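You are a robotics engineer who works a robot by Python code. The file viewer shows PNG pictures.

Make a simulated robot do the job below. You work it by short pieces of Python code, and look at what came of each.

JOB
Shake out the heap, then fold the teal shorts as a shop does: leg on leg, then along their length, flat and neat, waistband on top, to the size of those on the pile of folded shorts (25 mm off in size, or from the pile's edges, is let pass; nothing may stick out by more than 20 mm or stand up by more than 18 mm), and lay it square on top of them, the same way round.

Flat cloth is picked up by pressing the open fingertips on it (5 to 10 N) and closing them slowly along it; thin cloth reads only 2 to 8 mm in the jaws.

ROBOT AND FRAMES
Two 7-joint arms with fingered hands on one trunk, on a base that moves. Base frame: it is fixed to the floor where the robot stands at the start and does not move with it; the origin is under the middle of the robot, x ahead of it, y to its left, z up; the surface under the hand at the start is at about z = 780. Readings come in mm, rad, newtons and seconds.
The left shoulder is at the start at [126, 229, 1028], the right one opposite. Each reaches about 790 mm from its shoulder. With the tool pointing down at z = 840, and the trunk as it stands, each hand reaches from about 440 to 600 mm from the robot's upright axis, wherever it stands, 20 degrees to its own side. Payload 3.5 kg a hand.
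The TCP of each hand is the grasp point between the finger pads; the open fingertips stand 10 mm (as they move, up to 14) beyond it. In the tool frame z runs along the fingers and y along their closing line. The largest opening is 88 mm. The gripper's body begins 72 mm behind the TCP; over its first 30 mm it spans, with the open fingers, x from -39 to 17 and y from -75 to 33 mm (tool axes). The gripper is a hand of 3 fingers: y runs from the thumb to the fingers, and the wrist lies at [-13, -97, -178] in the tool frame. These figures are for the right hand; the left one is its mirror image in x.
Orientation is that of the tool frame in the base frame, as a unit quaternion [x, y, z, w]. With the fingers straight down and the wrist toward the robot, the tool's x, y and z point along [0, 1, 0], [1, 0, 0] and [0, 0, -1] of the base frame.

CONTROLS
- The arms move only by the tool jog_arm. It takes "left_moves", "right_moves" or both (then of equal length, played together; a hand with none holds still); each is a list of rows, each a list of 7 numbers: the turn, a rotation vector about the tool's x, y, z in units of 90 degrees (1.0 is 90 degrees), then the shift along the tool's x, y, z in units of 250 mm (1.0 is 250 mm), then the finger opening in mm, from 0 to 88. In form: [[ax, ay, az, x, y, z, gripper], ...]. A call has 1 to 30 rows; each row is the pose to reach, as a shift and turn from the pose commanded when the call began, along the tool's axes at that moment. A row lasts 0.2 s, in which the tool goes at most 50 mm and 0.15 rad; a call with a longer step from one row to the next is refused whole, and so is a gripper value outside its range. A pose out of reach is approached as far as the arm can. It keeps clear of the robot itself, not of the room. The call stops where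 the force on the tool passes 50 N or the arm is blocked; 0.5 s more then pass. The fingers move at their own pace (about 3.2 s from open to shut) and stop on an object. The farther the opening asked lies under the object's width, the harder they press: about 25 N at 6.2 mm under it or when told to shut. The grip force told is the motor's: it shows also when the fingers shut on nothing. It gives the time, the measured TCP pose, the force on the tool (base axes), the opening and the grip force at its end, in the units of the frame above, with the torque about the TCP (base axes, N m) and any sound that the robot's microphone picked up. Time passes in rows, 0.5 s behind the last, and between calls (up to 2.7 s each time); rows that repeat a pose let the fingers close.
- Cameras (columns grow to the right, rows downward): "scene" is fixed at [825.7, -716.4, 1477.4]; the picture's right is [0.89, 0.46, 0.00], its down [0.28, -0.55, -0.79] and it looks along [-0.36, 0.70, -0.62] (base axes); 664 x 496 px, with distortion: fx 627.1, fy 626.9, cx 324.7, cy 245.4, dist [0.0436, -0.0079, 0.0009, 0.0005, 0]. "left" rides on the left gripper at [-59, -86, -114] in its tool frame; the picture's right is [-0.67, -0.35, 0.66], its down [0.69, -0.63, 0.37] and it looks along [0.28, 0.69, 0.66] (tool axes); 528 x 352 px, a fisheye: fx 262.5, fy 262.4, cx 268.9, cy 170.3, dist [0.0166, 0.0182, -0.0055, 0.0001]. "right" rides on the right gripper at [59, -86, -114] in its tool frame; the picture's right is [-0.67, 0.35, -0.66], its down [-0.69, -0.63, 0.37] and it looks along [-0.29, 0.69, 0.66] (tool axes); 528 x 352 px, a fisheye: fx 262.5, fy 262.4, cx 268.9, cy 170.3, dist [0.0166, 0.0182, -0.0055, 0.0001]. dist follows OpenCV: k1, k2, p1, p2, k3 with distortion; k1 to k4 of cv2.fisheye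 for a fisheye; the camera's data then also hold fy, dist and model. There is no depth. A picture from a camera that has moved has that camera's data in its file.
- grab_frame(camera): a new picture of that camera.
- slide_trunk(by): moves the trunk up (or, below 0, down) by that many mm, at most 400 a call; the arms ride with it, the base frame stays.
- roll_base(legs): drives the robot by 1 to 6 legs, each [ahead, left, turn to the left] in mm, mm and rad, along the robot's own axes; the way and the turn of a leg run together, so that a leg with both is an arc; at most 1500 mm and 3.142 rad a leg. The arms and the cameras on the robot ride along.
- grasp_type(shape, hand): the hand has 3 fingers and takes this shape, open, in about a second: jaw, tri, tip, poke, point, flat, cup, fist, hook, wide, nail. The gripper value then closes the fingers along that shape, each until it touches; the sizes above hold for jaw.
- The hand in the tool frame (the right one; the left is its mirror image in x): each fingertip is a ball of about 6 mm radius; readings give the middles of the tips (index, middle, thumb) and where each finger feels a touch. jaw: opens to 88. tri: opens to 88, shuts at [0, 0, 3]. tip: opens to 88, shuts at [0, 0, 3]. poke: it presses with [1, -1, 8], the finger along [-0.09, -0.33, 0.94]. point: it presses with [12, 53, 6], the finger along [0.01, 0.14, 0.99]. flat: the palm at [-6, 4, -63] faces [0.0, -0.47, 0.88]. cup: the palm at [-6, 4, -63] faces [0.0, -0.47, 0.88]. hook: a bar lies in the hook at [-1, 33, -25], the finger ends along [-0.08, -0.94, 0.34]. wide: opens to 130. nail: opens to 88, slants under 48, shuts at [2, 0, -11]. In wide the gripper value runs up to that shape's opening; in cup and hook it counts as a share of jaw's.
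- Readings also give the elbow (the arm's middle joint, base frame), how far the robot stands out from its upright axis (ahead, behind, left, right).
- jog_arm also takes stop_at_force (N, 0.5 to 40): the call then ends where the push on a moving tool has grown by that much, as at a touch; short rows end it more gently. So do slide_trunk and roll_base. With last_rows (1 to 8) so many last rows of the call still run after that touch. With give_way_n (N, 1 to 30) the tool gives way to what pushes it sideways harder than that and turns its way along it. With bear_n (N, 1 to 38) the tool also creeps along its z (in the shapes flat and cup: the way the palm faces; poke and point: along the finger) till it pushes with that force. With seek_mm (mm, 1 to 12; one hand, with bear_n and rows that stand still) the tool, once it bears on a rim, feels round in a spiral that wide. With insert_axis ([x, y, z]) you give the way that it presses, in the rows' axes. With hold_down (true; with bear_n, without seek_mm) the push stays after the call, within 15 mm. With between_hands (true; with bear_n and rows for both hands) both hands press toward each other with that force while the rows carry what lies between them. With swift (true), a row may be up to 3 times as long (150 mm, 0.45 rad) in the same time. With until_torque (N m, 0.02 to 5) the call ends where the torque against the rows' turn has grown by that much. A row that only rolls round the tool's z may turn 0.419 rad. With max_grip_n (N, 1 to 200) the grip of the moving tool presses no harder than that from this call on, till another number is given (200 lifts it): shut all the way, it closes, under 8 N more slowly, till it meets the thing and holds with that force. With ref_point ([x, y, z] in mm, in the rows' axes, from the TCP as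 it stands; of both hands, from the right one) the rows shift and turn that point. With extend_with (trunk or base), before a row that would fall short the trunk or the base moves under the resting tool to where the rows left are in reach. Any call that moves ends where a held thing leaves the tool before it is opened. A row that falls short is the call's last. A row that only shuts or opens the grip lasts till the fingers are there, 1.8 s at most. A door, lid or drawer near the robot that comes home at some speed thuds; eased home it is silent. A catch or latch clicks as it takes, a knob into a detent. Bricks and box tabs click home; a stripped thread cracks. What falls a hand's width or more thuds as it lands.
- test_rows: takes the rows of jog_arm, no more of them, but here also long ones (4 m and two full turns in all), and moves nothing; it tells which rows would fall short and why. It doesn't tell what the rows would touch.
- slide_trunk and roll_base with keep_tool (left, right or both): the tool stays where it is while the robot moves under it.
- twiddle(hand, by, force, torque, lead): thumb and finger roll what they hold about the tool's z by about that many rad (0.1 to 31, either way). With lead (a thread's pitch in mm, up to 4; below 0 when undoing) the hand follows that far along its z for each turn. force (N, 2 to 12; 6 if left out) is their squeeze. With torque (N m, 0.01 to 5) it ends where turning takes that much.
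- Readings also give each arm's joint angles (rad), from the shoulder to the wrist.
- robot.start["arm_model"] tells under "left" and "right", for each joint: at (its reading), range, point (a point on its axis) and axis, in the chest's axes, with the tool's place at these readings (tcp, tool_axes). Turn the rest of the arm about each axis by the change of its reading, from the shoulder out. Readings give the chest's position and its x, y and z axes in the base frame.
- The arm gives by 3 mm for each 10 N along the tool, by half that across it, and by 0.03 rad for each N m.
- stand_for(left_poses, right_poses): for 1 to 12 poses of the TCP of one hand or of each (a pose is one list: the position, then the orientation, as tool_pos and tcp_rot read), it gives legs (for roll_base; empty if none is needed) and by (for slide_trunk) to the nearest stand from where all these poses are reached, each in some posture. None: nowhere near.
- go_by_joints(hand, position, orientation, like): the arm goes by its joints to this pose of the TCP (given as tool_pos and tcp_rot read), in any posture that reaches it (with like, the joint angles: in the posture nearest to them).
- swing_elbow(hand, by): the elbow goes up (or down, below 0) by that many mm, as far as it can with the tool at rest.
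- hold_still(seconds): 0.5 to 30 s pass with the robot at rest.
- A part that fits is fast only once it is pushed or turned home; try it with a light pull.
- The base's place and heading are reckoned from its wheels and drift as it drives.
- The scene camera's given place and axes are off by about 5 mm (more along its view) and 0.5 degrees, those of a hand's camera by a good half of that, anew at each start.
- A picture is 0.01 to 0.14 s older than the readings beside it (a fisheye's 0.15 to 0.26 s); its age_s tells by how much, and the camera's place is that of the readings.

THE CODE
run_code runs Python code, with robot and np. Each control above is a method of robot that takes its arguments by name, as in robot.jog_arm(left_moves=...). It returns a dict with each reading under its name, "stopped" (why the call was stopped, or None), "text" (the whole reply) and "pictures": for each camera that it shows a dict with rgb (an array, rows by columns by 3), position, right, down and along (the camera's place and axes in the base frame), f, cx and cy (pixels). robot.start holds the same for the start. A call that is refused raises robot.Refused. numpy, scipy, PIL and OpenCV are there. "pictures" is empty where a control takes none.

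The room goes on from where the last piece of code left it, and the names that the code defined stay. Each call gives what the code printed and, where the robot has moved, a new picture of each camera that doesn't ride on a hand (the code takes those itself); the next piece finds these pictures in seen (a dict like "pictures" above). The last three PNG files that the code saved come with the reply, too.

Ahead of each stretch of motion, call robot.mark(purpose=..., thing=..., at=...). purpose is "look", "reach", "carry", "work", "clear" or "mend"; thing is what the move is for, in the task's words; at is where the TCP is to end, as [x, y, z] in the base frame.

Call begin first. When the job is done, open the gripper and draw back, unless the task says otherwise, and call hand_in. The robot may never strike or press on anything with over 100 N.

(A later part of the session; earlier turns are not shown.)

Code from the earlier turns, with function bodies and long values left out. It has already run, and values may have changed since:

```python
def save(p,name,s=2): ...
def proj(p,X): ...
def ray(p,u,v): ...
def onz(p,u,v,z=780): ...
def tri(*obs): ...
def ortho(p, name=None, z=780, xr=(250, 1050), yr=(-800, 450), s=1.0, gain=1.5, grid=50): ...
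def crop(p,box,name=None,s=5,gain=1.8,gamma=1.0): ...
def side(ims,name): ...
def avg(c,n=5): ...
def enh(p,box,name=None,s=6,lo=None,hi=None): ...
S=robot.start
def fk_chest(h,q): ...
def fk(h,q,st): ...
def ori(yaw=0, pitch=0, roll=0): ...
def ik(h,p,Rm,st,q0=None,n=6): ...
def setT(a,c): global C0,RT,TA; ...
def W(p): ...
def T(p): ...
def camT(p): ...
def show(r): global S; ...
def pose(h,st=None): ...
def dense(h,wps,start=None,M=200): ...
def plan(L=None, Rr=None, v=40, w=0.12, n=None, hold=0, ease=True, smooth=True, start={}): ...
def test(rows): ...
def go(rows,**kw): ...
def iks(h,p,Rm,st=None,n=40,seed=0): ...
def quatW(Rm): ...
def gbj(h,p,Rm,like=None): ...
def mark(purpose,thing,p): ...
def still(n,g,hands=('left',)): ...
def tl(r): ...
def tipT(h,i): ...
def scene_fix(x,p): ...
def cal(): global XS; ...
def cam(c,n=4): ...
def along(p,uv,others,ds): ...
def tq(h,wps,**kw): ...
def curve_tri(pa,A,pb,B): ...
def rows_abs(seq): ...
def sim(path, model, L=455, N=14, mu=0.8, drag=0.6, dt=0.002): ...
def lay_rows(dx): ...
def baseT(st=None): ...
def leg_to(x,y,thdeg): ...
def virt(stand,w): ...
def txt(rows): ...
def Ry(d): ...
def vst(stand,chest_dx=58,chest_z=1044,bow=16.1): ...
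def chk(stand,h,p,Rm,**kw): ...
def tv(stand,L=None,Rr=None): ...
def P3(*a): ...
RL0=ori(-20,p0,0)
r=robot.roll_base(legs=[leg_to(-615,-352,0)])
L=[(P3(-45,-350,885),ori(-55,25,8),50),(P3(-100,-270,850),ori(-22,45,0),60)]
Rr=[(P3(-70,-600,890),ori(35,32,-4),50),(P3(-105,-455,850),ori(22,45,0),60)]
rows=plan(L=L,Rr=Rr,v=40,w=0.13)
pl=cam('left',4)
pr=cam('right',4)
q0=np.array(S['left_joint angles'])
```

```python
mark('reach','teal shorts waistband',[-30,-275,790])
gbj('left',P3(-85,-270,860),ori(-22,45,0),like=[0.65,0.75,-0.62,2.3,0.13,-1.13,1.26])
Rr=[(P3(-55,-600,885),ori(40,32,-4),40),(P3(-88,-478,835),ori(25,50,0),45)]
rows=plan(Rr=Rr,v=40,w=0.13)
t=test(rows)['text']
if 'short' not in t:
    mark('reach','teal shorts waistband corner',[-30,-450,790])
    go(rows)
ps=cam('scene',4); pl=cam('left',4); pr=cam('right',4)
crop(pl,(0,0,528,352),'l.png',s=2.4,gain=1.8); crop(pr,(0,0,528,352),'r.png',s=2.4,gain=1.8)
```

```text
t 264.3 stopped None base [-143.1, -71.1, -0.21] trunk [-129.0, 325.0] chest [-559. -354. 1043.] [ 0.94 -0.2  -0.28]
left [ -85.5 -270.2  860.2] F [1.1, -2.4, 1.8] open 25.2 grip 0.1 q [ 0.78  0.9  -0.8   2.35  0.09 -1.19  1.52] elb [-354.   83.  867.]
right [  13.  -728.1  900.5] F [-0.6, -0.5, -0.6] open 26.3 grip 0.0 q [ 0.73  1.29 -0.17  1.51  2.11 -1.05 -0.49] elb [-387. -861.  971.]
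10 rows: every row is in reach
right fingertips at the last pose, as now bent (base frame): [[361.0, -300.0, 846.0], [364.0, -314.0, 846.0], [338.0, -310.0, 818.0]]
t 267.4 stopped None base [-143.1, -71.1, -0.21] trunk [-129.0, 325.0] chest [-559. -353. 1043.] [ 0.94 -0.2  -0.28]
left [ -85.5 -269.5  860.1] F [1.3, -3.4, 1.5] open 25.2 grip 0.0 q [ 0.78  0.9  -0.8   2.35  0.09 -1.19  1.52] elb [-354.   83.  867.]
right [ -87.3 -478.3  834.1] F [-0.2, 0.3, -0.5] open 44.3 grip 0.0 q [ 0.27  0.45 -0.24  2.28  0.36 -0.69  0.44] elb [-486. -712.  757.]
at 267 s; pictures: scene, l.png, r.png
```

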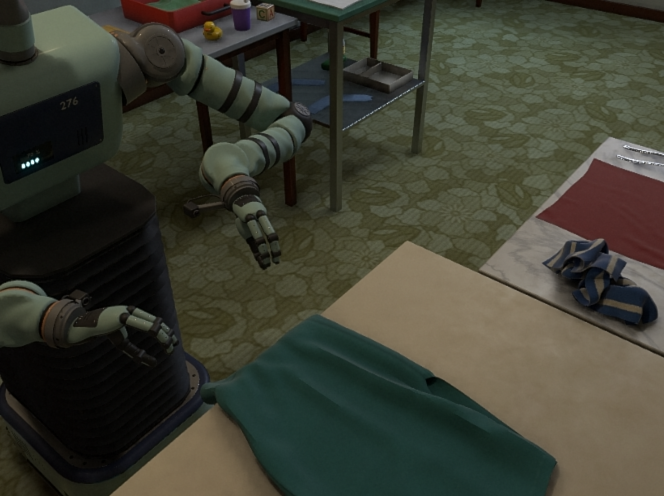

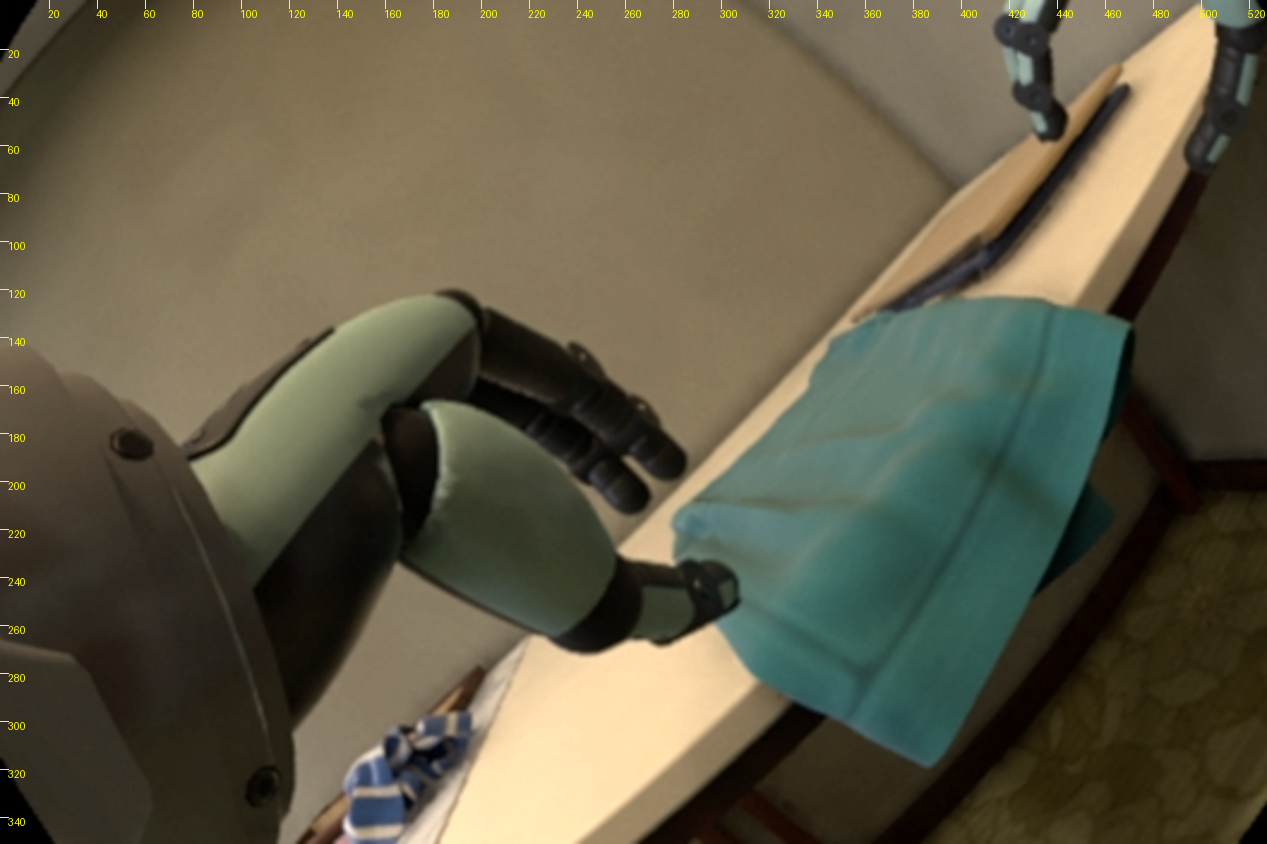

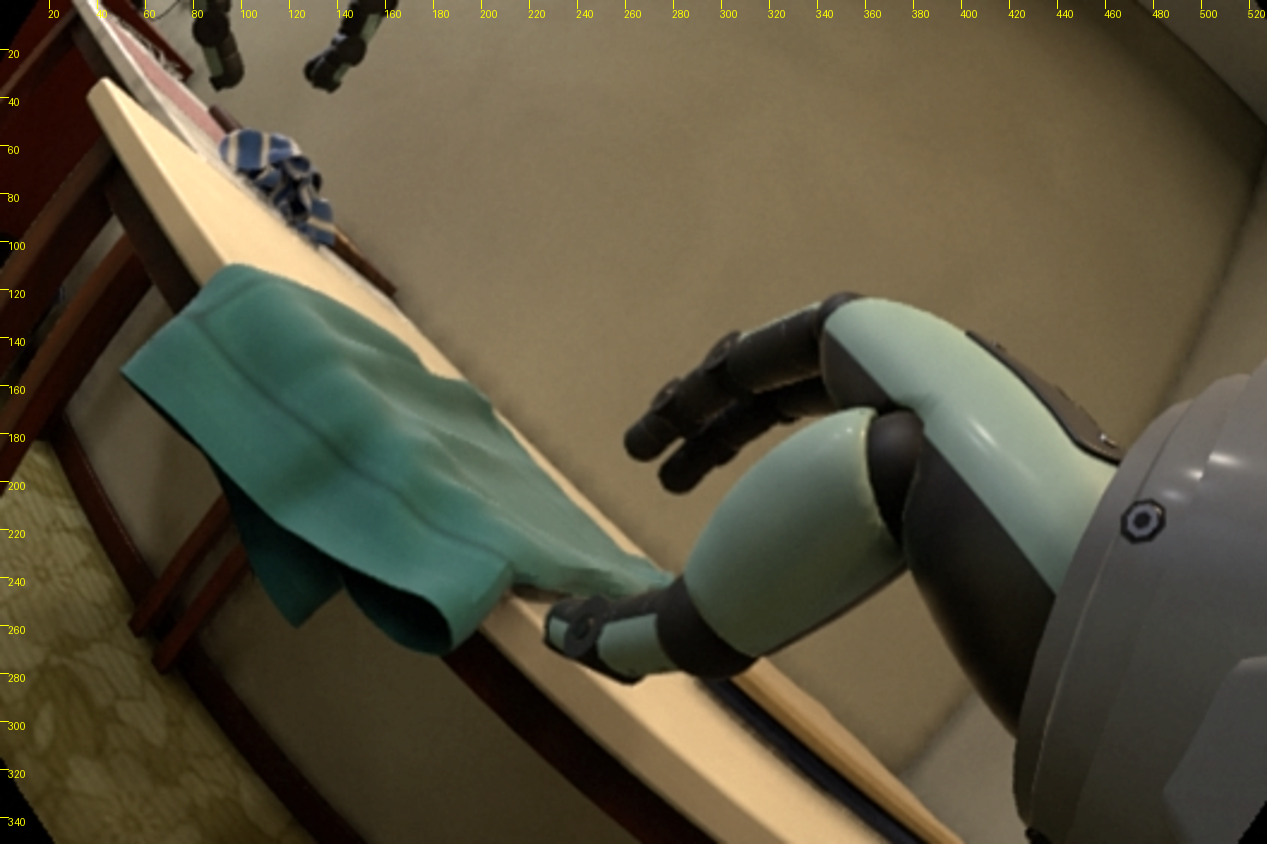

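```python
print('fold corner',tri((pl,388,319),(pr,50,154)))
print('bottom corner',tri((pl,463,214),(pr,123,261)))
print('top corner',tri((pl,471,135),(pr,187,262)), tri((pl,469,158),(pr,182,272)))
print('band line at centre seam',tri((pl,362,277),(pr,80,131)))
print('band line at outer',tri((pl,438,127),(pr,212,238)))
for p_,uv in ((pl,(300,293)),(pl,(244,330)),(pl,(450,122)),(pl,(490,50)),(pr,(90,105)),(pr,(47,37)),(pr,(230,270)),(pr,(300,322))):
    print(uv,np.round(onz(p_,uv[0],uv[1],780)))
print('waist edge of the top layer')
curve_tri(pl,[(388,319),(410,282),(430,248),(445,212),(458,175),(466,145)],pr,[(50,154),(70,171),(90,193),(110,212),(140,229),(160,243),(178,249),(186,260)])
enh(pr,(30,90,260,300),'r.png',s=5,lo=0,hi=110)
enh(pl,(270,100,500,330),'l.png',s=4.5,lo=0,hi=130)
```

```text
fold corner (array([ -35.8, -271.1,  713.4]), [1.2, 1.2])
bottom corner (array([ -10.6, -410.1,  700.8]), [1.5, 1.5])
top corner (array([ -39.6, -460.4,  765.2]), [0.4, 0.4]) (array([ -15. , -459.4,  741.5]), [4.1, 4.1])
band line at centre seam (array([ -29.8, -282.1,  759.9]), [1.5, 1.5])
band line at outer (array([  -7.6, -457.4,  787.4]), [0.3, 0.3])
(300, 293) [   2. -231.  780.]
(244, 330) [  31. -152.  780.]
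(450, 122) [ -10. -474.  780.]
(490, 50) [   1. -651.  780.]
(90, 105) [ -14. -250.  780.]
(47, 37) [ -8. -46. 780.]
(230, 270) [ -16. -489.  780.]
(300, 322) [  16. -577.  780.]
waist edge of the top layer
(388, 319) [ 50. 154.] [ -35.8 -271.1  713.4] [1.2, 1.2]
(410, 282) [ 65. 167.] [ -42.6 -307.7  727.3] [0.1, 0.1]
(430, 248) [ 82. 185.] [ -44.7 -341.3  735.1] [0.1, 0.1]
(445, 212) [112. 213.] [ -35.2 -380.2  738.8] [0.0, 0.0]
(458, 175) [140. 229.] [ -41.5 -413.5  754.3] [0.0, 0.0]
(466, 145) [171. 247.] [ -42.8 -443.4  765.7] [0.1, 0.1]
at 267 s; pictures: r.png, l.png
```

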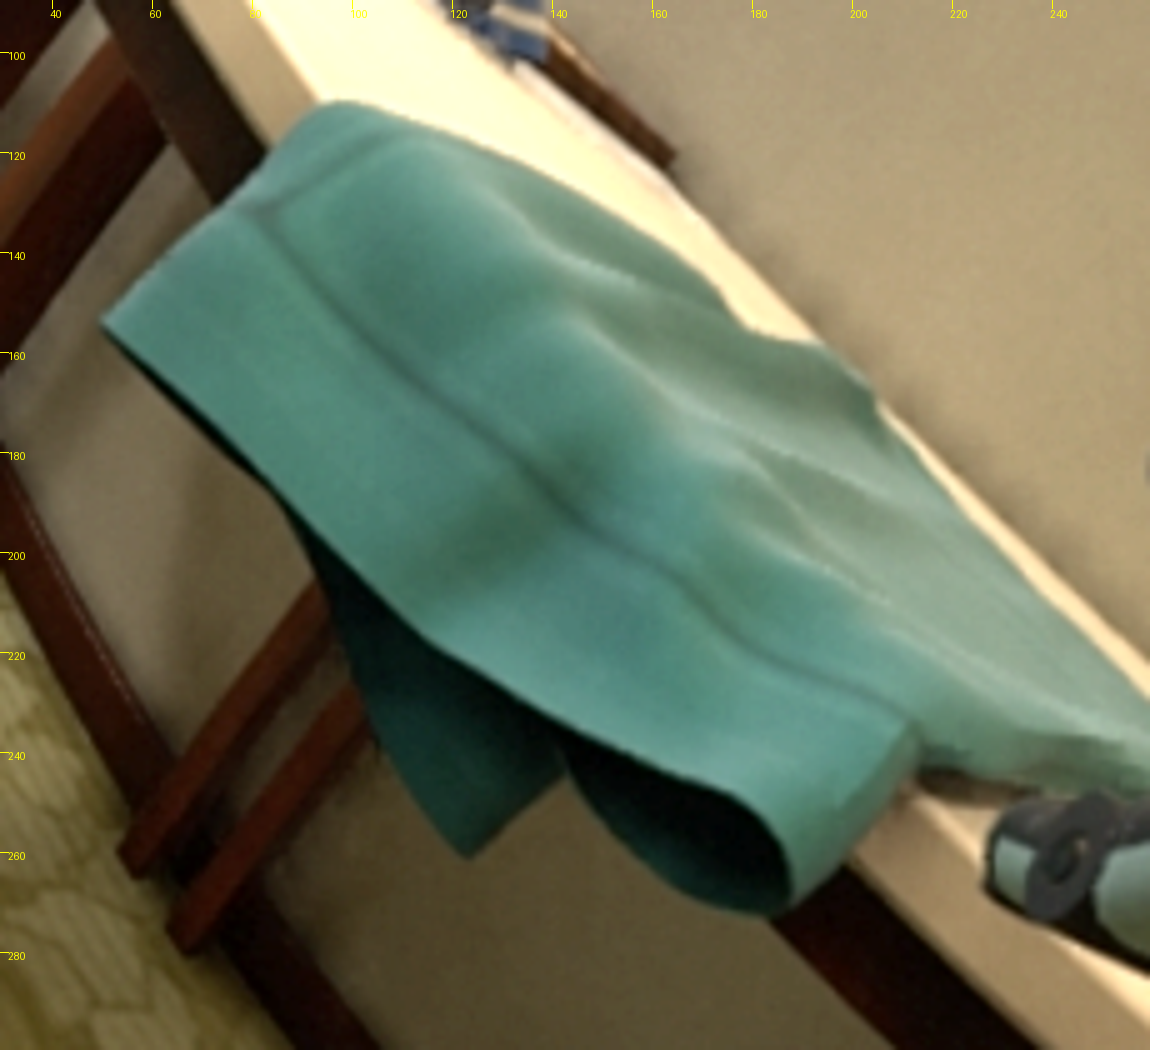

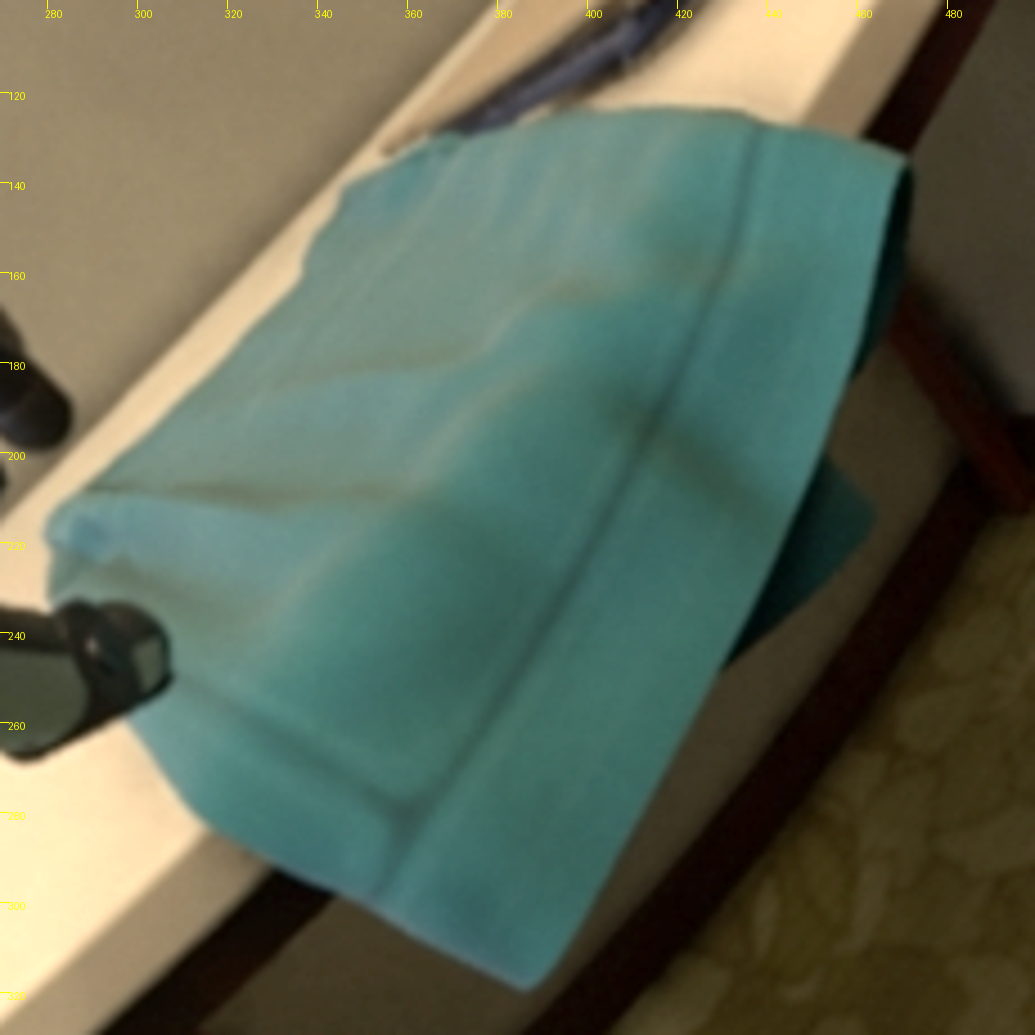

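```python
a=ortho(pl,None,z=780,xr=(-80,200),yr=(-700,0),s=1.6,gain=1.5)
b=ortho(pr,None,z=780,xr=(-80,200),yr=(-700,0),s=1.6,gain=1.5)
from PIL import Image
def stack(ims,name):
    ims=[im if isinstance(im,Image.Image) else Image.fromarray(im) for im in ims]
    Wd=max(i.width for i in ims); H=sum(i.height for i in ims); o=Image.new('RGB',(Wd,H)); y=0
    for i in ims: o.paste(i,(0,y)); y+=i.height
    o.save(name)
stack([a,b],'o.png')
# front view on the plane x=-25
import cv2
def front(p,x0,yr=(-520,-220),zr=(660,830),s=3.5,gain=2.0):
    ys=np.arange(yr[1],yr[0],-1/s); zs=np.arange(zr[1],zr[0],-1/s)
    Y,Z=np.meshgrid(ys,zs); Pp=np.stack([np.full_like(Y,x0),Y,Z],-1).reshape(-1,3)
    uv=np.asarray(proj(p,Pp)).reshape(Y.shape+(2,)).astype('float32')
    im=cv2.remap(p['rgb'].astype('float32'),uv[...,0],uv[...,1],cv2.INTER_CUBIC)
    im=np.clip(im*gain,0,255).astype('uint8').copy()
    for y in range(int(np.ceil(yr[0]/50))*50,yr[1],50):
        c=int((yr[1]-y)*s); im[:,min(c,im.shape[1]-1)]=160; cv2.putText(im,str(y),(c+2,12),0,0.4,(255,255,0))
    for z in range(int(np.ceil(zr[0]/20))*20,zr[1],20):
        c=int((zr[1]-z)*s); im[min(c,im.shape[0]-1),:]=110; cv2.putText(im,str(z),(2,c-2),0,0.4,(255,255,0))
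    return Image.fromarray(im)
stack([front(pl,-25),front(pr,-25)],'f.png')
```

```text
at 267 s; pictures: o.png, f.png
```

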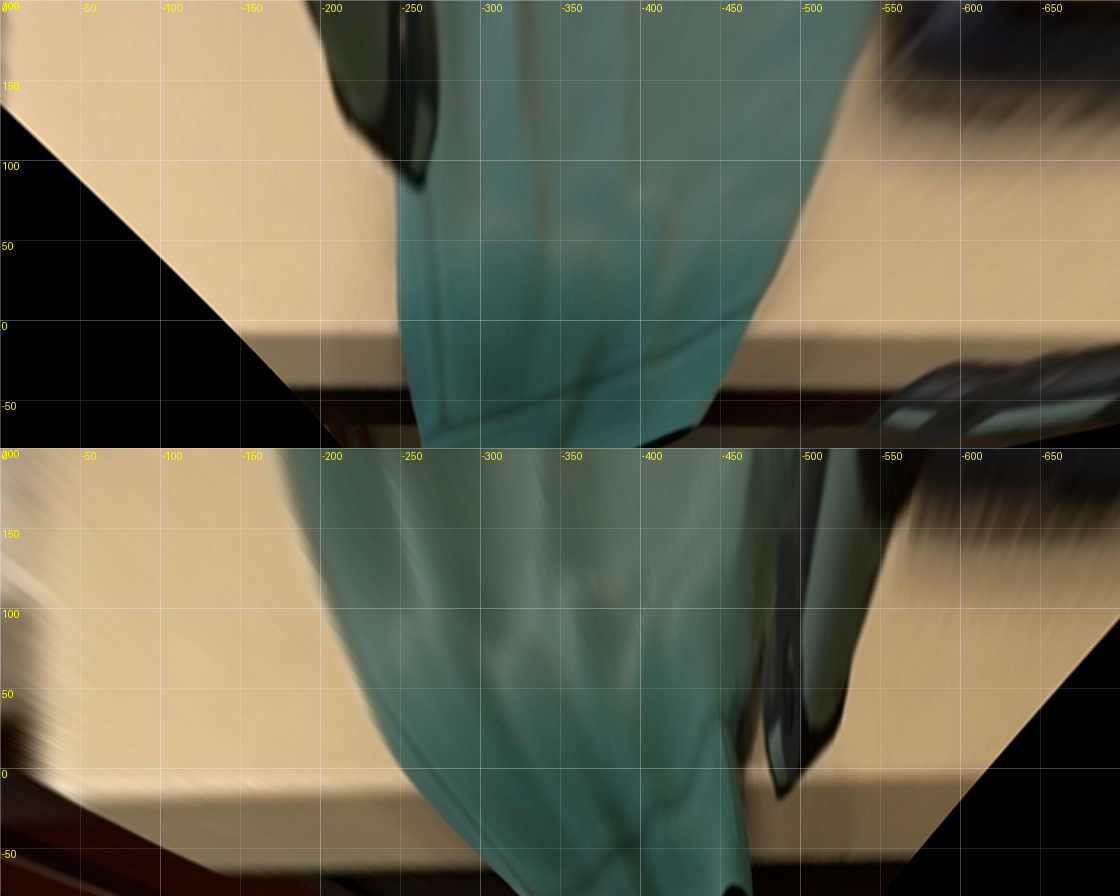

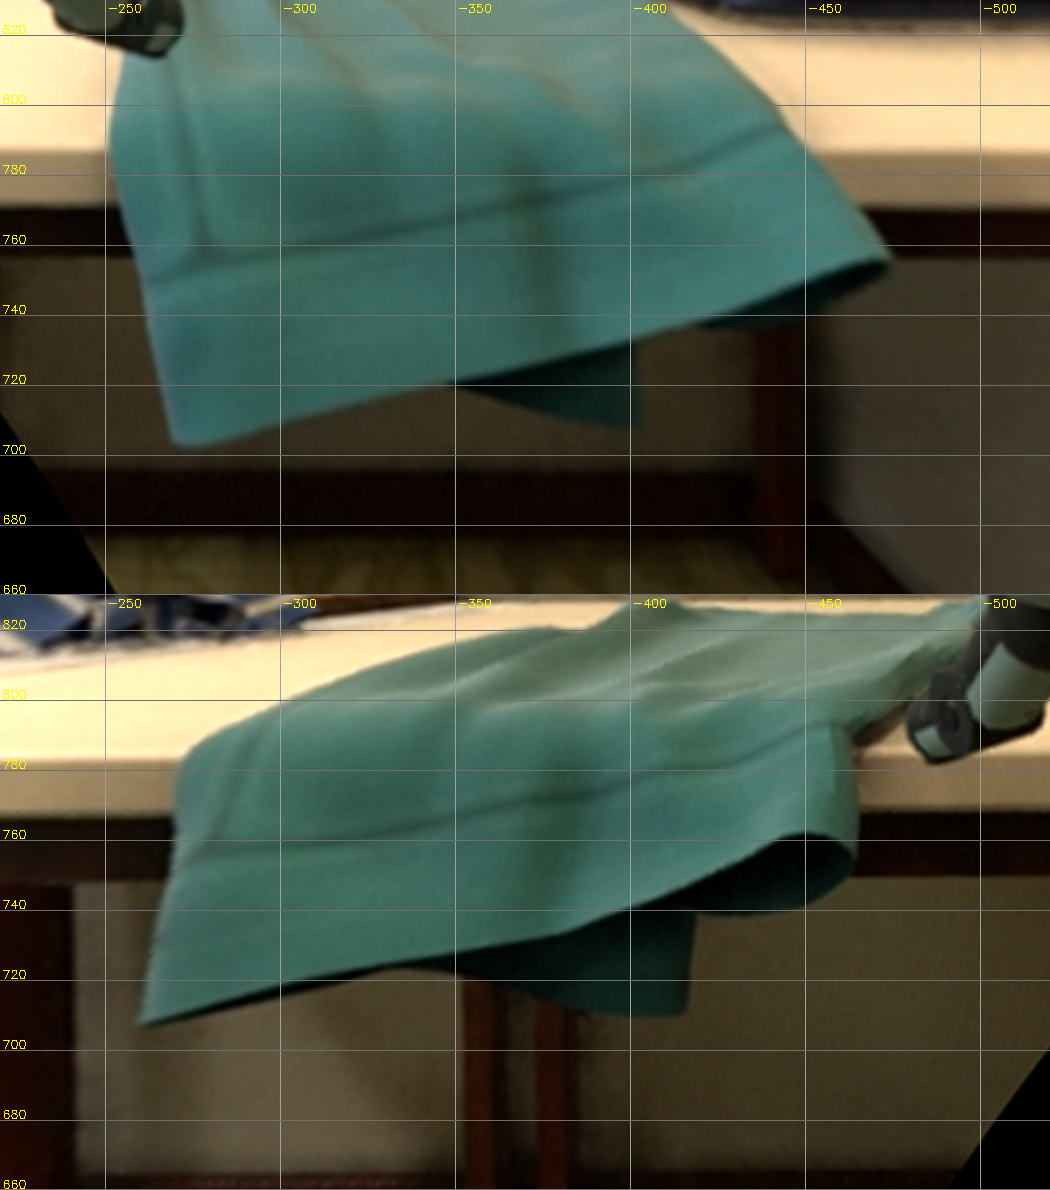

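```python
RC=ori(65,25,0)
wp=[(P3(-40,-478,840),ori(45,36,0),32),(P3(2,-464,826),RC,30),(P3(6,-459,797),RC,30)]
wp2=[(P3(0,-452,806),RC,0),(P3(-34,-418,800),RC,0)]
RS=ori(60,60,0)
wp3=[(P3(-50,-440,810),ori(62,40,0),60),(P3(0,-420,770),RS,80),(P3(0,-380,770),RS,80),(P3(-55,-395,795),RS,30)]
print(test(plan(Rr=wp+wp2+wp3,v=48,w=0.14))['text'][:300])
```

```text
17 rows: every row is in reach
right fingertips at the last pose, as now bent (base frame): [[406.0, -218.0, 818.0], [416.0, -227.0, 818.0], [390.0, -243.0, 769.0]]
every row is in reach
right fingertips at the last pose, as now bent (base frame): [[406.0, -218.0, 818.0], [416.0, -227.0, 818.0], [390.0, -243.0, 769.0]]
at 267 s; pictures: scene
```

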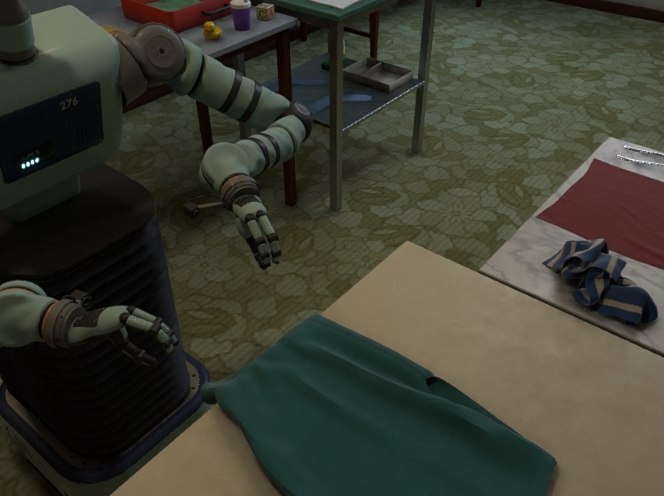

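```python
mark('reach','teal shorts: top waistband corner',[6,-459,797])
rows=plan(Rr=wp,v=28,w=0.12)
r=go(rows)
ps=cam('scene',4); pl=cam('left',4); pr=cam('right',4)
side([enh(pl,(330,60,500,230),s=4,lo=0,hi=130),enh(pr,(130,110,380,320),s=3.3,lo=0,hi=120)],'h.png')
enh(ps,(150,330,290,450),'e.png',s=7,lo=0,hi=110)
```

```text
t 269.8 stopped None base [-143.1, -71.2, -0.21] trunk [-129.0, 325.0] chest [-559. -353. 1044.] [ 0.94 -0.2  -0.28]
left [ -85.7 -269.9  860.5] F [1.0, -3.6, 1.3] open 25.2 grip 0.1 q [ 0.78  0.9  -0.8   2.35  0.08 -1.19  1.52] elb [-354.   83.  868.]
right [   5.8 -459.6  798.9] F [-0.4, -1.2, 3.2] open 31.0 grip 0.1 q [ 1.04  0.9  -0.7   1.52  2.   -0.82 -0.54] elb [-296. -770.  915.]
at 270 s; pictures: scene, h.png, e.png
```

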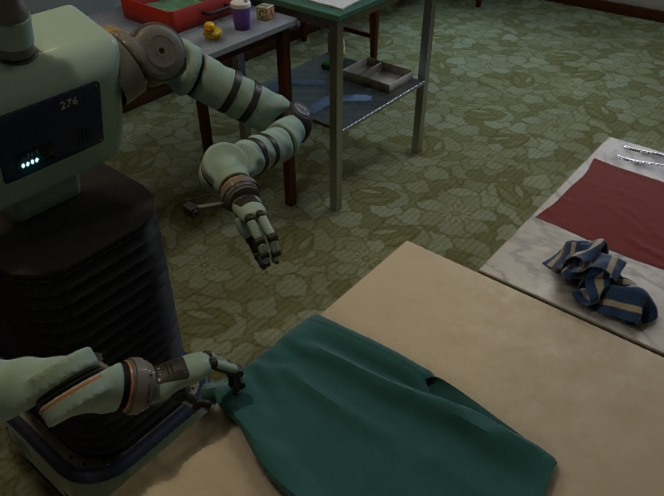

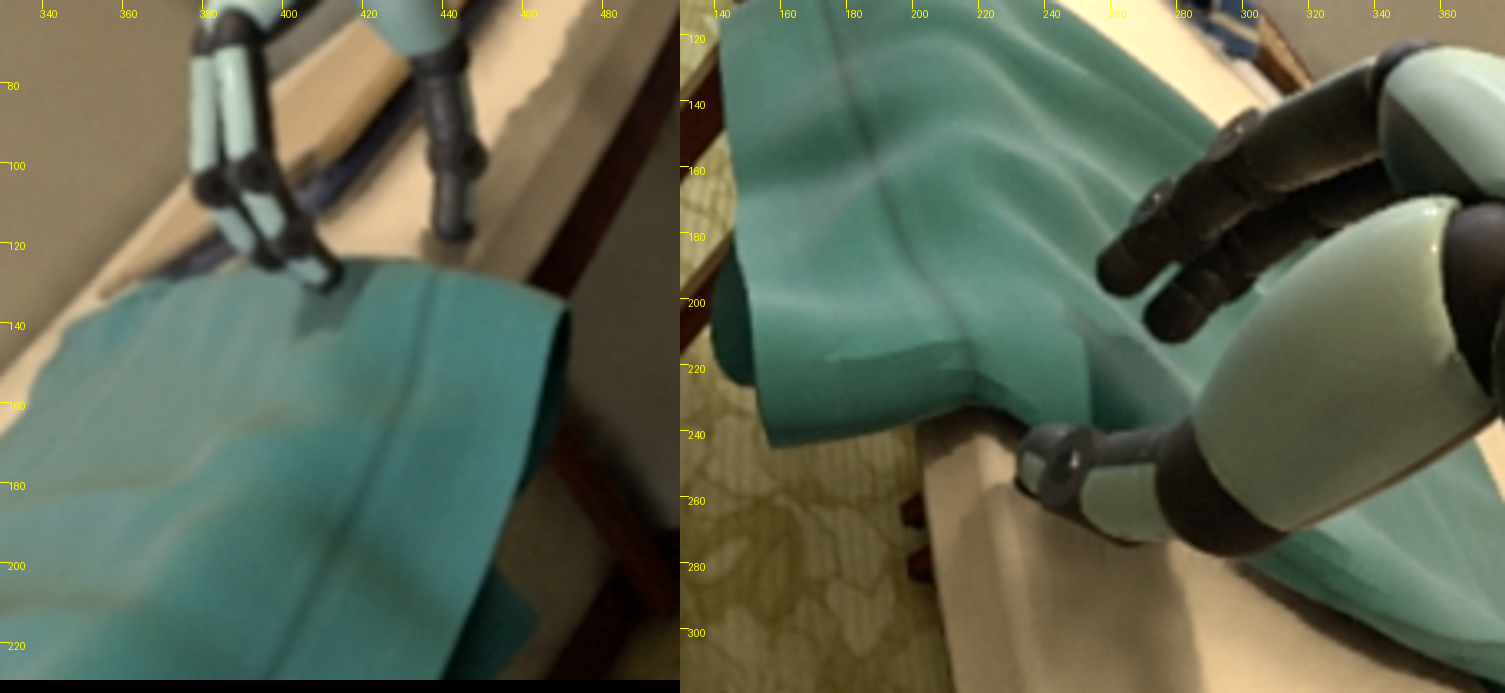

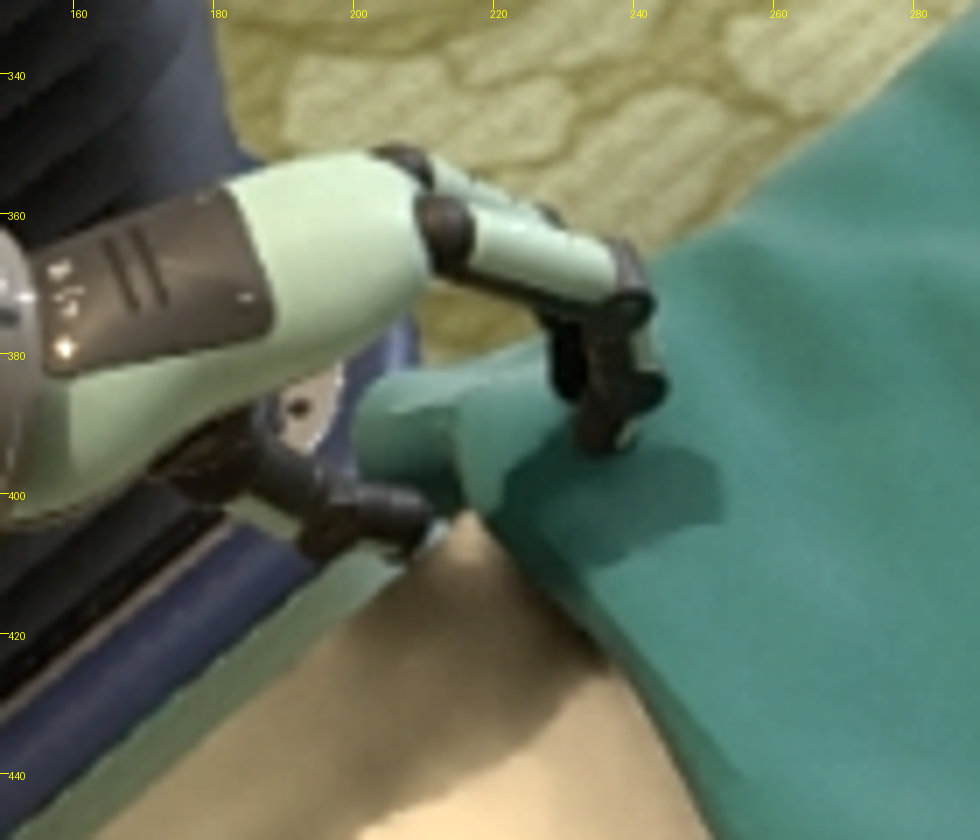

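```python
mark('work','teal shorts: pinch the top waistband corner',[9,-451,794])
rows=rows_abs({'right':[(P3(7,-456,796.5),RC,22),(P3(8,-454,795),RC,14),(P3(9,-452,794),RC,6),(P3(9,-452,794),RC,0)]})
r=go(rows)
print(S['right_fingertips'])
pr=cam('right',3); pl=cam('left',3)
side([enh(pl,(330,60,500,230),s=4,lo=0,hi=130),enh(pr,(130,110,380,320),s=3.3,lo=0,hi=120)],'h.png')
```

```text
t 271.3 stopped None base [-143.1, -71.1, -0.21] trunk [-129.0, 325.0] chest [-559. -353. 1044.] [ 0.94 -0.2  -0.28]
left [ -85.1 -269.5  859.9] F [0.9, -3.3, 1.7] open 25.2 grip 0.1 q [ 0.78  0.9  -0.8   2.34  0.08 -1.19  1.52] elb [-354.   84.  868.]
right [   8.9 -452.5  792.9] F [0.0, -0.9, -0.5] open 9.4 grip 11.2 q [ 1.05  0.87 -0.72  1.5   1.98 -0.82 -0.54] elb [-292. -764.  912.]
[[4.5, 8.4, 2.7], [-9.0, 9.6, 3.5], [0.7, -5.6, -0.4]]
at 272 s; pictures: scene, h.png
```

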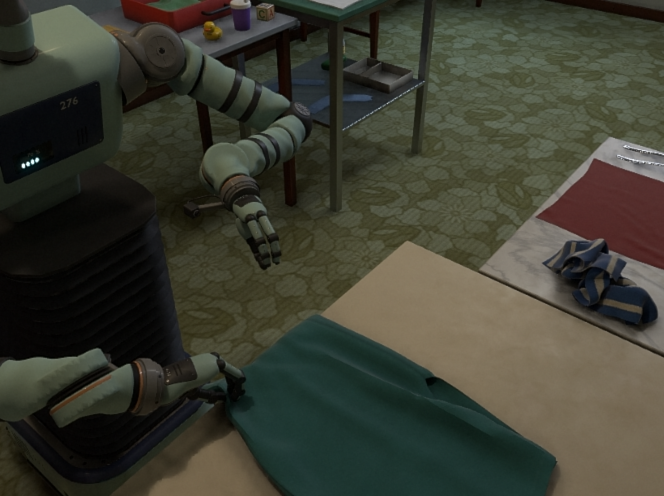

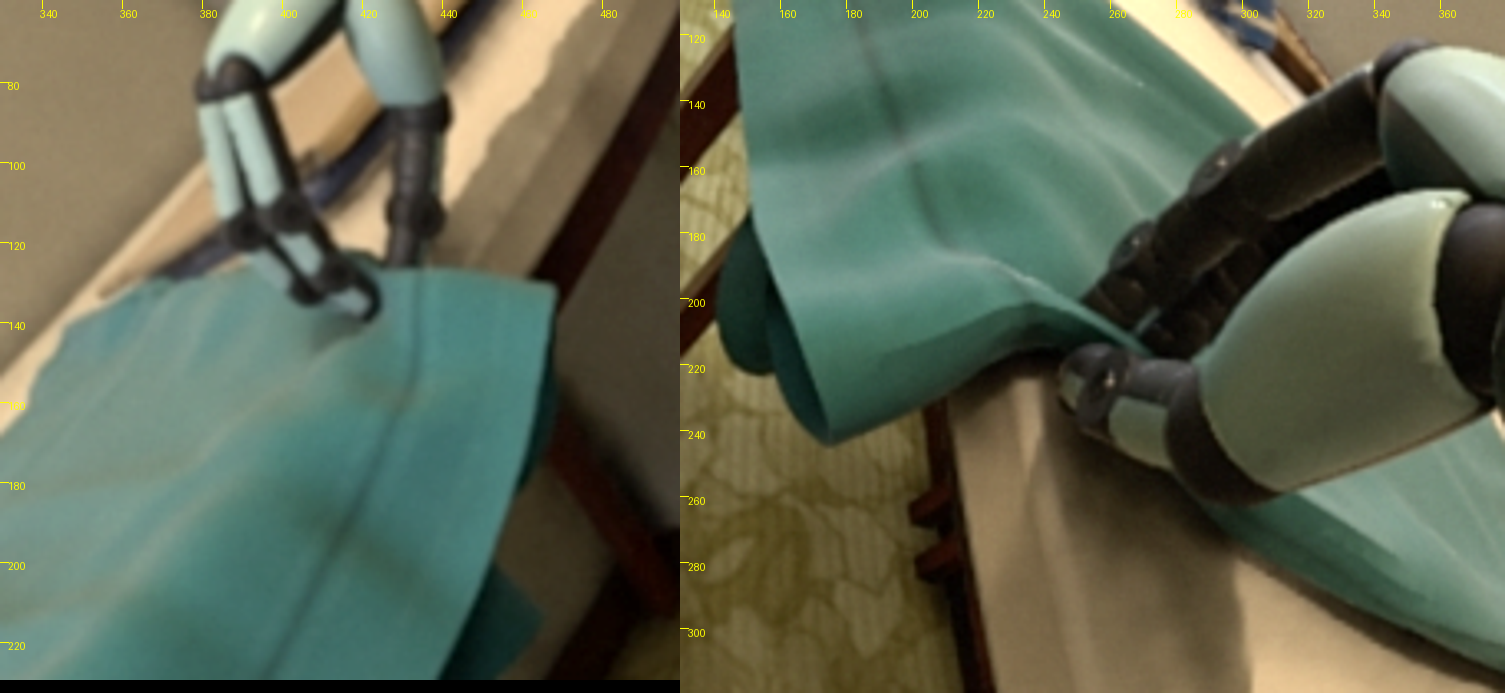

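```python
mark('work','teal shorts: lay the top waistband corner on the bottom one',[-30,-416,800])
rows=plan(Rr=[(P3(6,-450,806),RC,0),(P3(-14,-434,812),RC,0),(P3(-30,-416,802),ori(62,30,0),0)],v=9)
r=go(rows)
print(S['right_fingertips'])
ps=cam('scene',4); pl=cam('left',4); pr=cam('right',4)
side([enh(pl,(270,60,500,340),s=3,lo=0,hi=130),enh(pr,(60,0,380,320),s=2.6,lo=0,hi=120)],'h.png')
ortho(ps,'o.png',z=795,xr=(-100,450),yr=(-600,-180),s=1.6,gain=2.4)
```

```text
t 274.0 stopped None base [-143.1, -71.2, -0.21] trunk [-129.0, 325.0] chest [-559. -353. 1044.] [ 0.94 -0.2  -0.28]
left [ -85.  -269.5  859.8] F [1.7, -3.3, 1.3] open 25.2 grip 0.0 q [ 0.78  0.9  -0.8   2.34  0.08 -1.19  1.52] elb [-354.   82.  868.]
right [ -29.6 -415.5  801.4] F [-0.4, -1.9, 0.2] open 8.3 grip 10.9 q [ 0.99  0.92 -0.78  1.74  1.68 -0.57 -0.3 ] elb [-306. -777.  908.]
[[3.7, 8.1, 3.4], [-8.6, 8.7, 1.2], [1.2, -4.7, 1.1]]
at 274 s; pictures: scene, h.png, o.png
```

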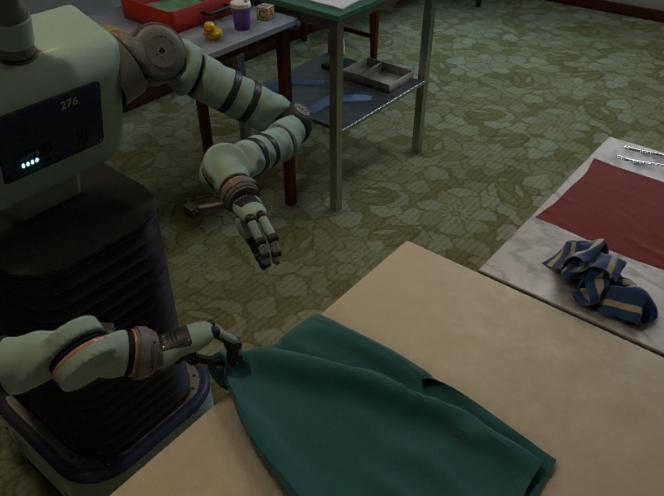

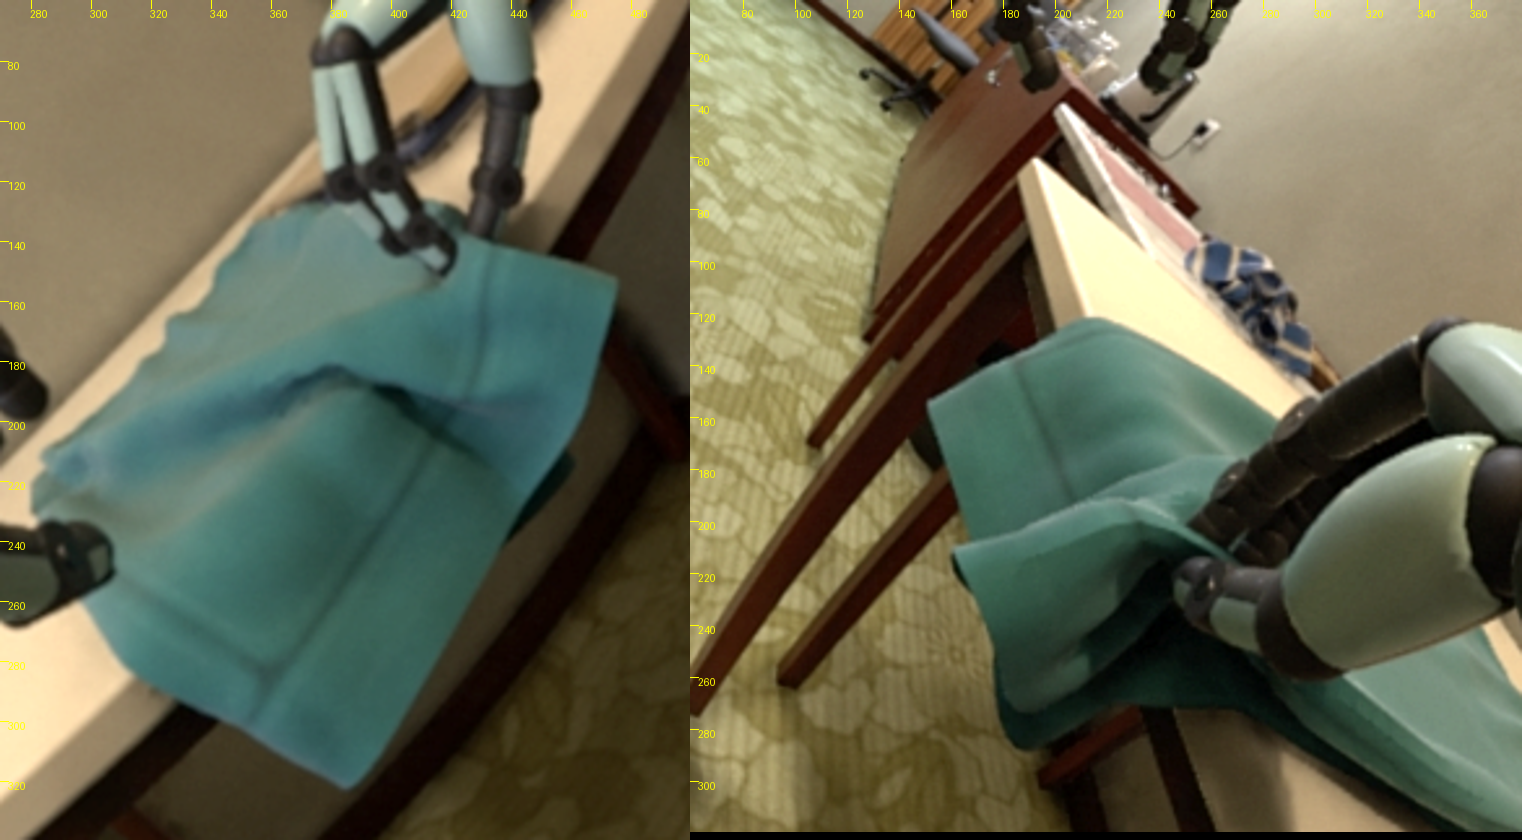

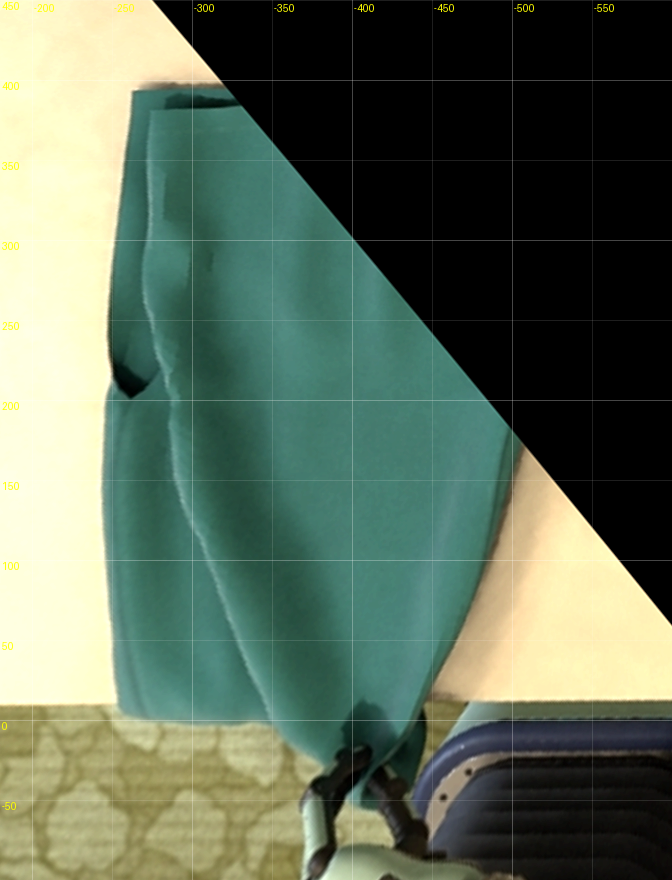

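```python
RK=ori(-35,12,0)
wp=[(P3(-20,-290,850),ori(-28,28,0),8),(P3(16,-298,822),RK,6),(P3(18,-296,802),RK,6),(P3(18,-262,803),RK,6)]
print(test(plan(L=wp,v=30))['text'][:200])
pl=cam('left',4); pr=cam('right',4); ps=cam('scene',4)
# height of the centre seam on the table part
enh(pl,(270,200,400,330),'l.png',s=7,lo=0,hi=130)
enh(ps,(270,300,400,400),'e.png',s=8,lo=0,hi=90)
```

```text
9 rows: every row is in reach
left fingertips at the last pose, as now bent (base frame): [[507.0, -137.0, 804.0], [518.0, -127.0, 805.0], [485.0, -105.0, 796.0]]
every row is in reach
left fingertips at the last pose, as now bent (base frame): [[507.0, -137.0, 804.0], [518.0, -127.0, 805.0], [485.0, -105.0, 796.0]]
at 274 s; pictures: scene, l.png, e.png
```

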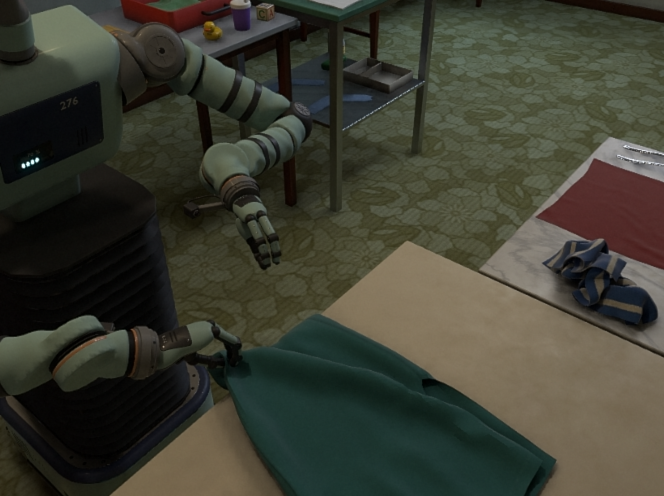

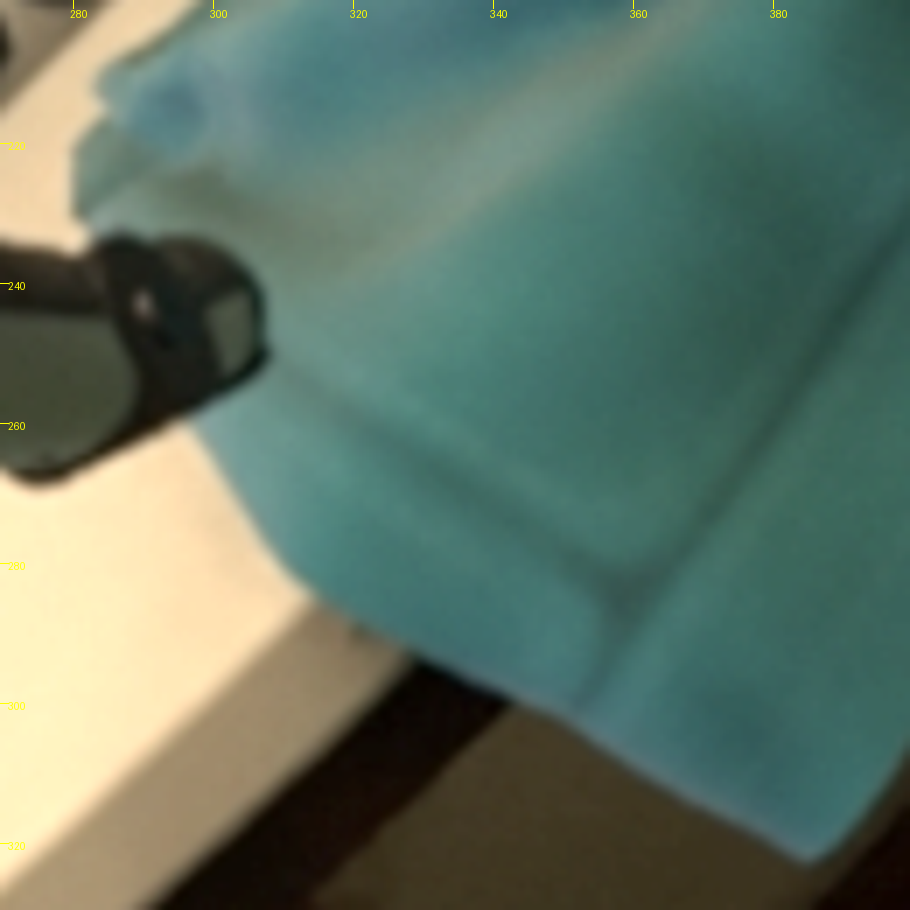

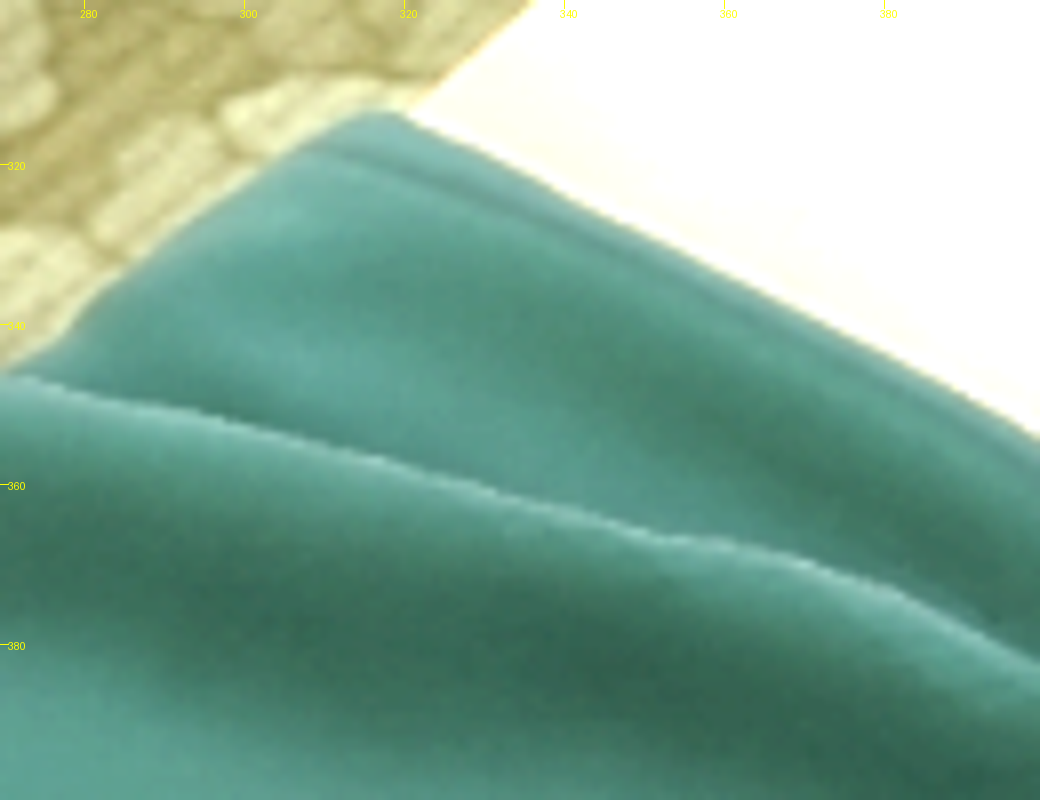

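```python
mark('work','teal shorts: smooth the top layer toward the centre fold',[18,-262,802])
r=go(plan(L=[(P3(-20,-288,850),ori(-28,28,0),8),(P3(15,-294,822),RK,6),(P3(18,-292,802),RK,6)],v=24))
pl=cam('left',2); a=crop(pl,(180,60,528,352),s=2.2,gain=1.8)
r=go(plan(L=[(P3(18,-261,802),RK,6)],v=7))
ps=cam('scene',4); pl=cam('left',3); pr=cam('right',4)
side([a,crop(pl,(180,60,528,352),s=2.2,gain=1.8)],'l.png')
enh(pr,(60,0,380,320),'r.png',s=2.6,lo=0,hi=120)
ortho(ps,'o.png',z=795,xr=(-100,450),yr=(-600,-180),s=1.6,gain=2.4)
```

```text
t 276.2 stopped None base [-143.1, -71.1, -0.21] trunk [-129.0, 325.0] chest [-558. -353. 1044.] [ 0.94 -0.2  -0.28]
left [  18.9 -291.5  802.3] F [1.4, -0.7, 2.3] open 7.2 grip 0.1 q [ 1.33  0.85 -1.05  1.68  1.1  -0.98  0.89] elb [-251.   29.  964.]
right [ -29.4 -415.7  801.5] F [-0.3, -1.1, -0.5] open 8.3 grip 11.3 q [ 0.99  0.92 -0.78  1.74  1.68 -0.57 -0.3 ] elb [-307. -778.  908.]
t 278.1 stopped None base [-143.1, -71.2, -0.21] trunk [-129.0, 325.0] chest [-558. -353. 1043.] [ 0.94 -0.2  -0.28]
left [  17.5 -261.6  802.3] F [0.8, -1.5, 0.2] open 5.0 grip 0.0 q [ 1.31  0.95 -1.06  1.72  1.14 -0.9   0.83] elb [-262.   53.  972.]
right [ -29.4 -415.6  801.5] F [0.0, -0.7, -0.5] open 8.3 grip 11.3 q [ 1.    0.92 -0.78  1.75  1.68 -0.57 -0.29] elb [-306. -777.  908.]
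at 278 s; pictures: scene, l.png, r.png, o.png
```

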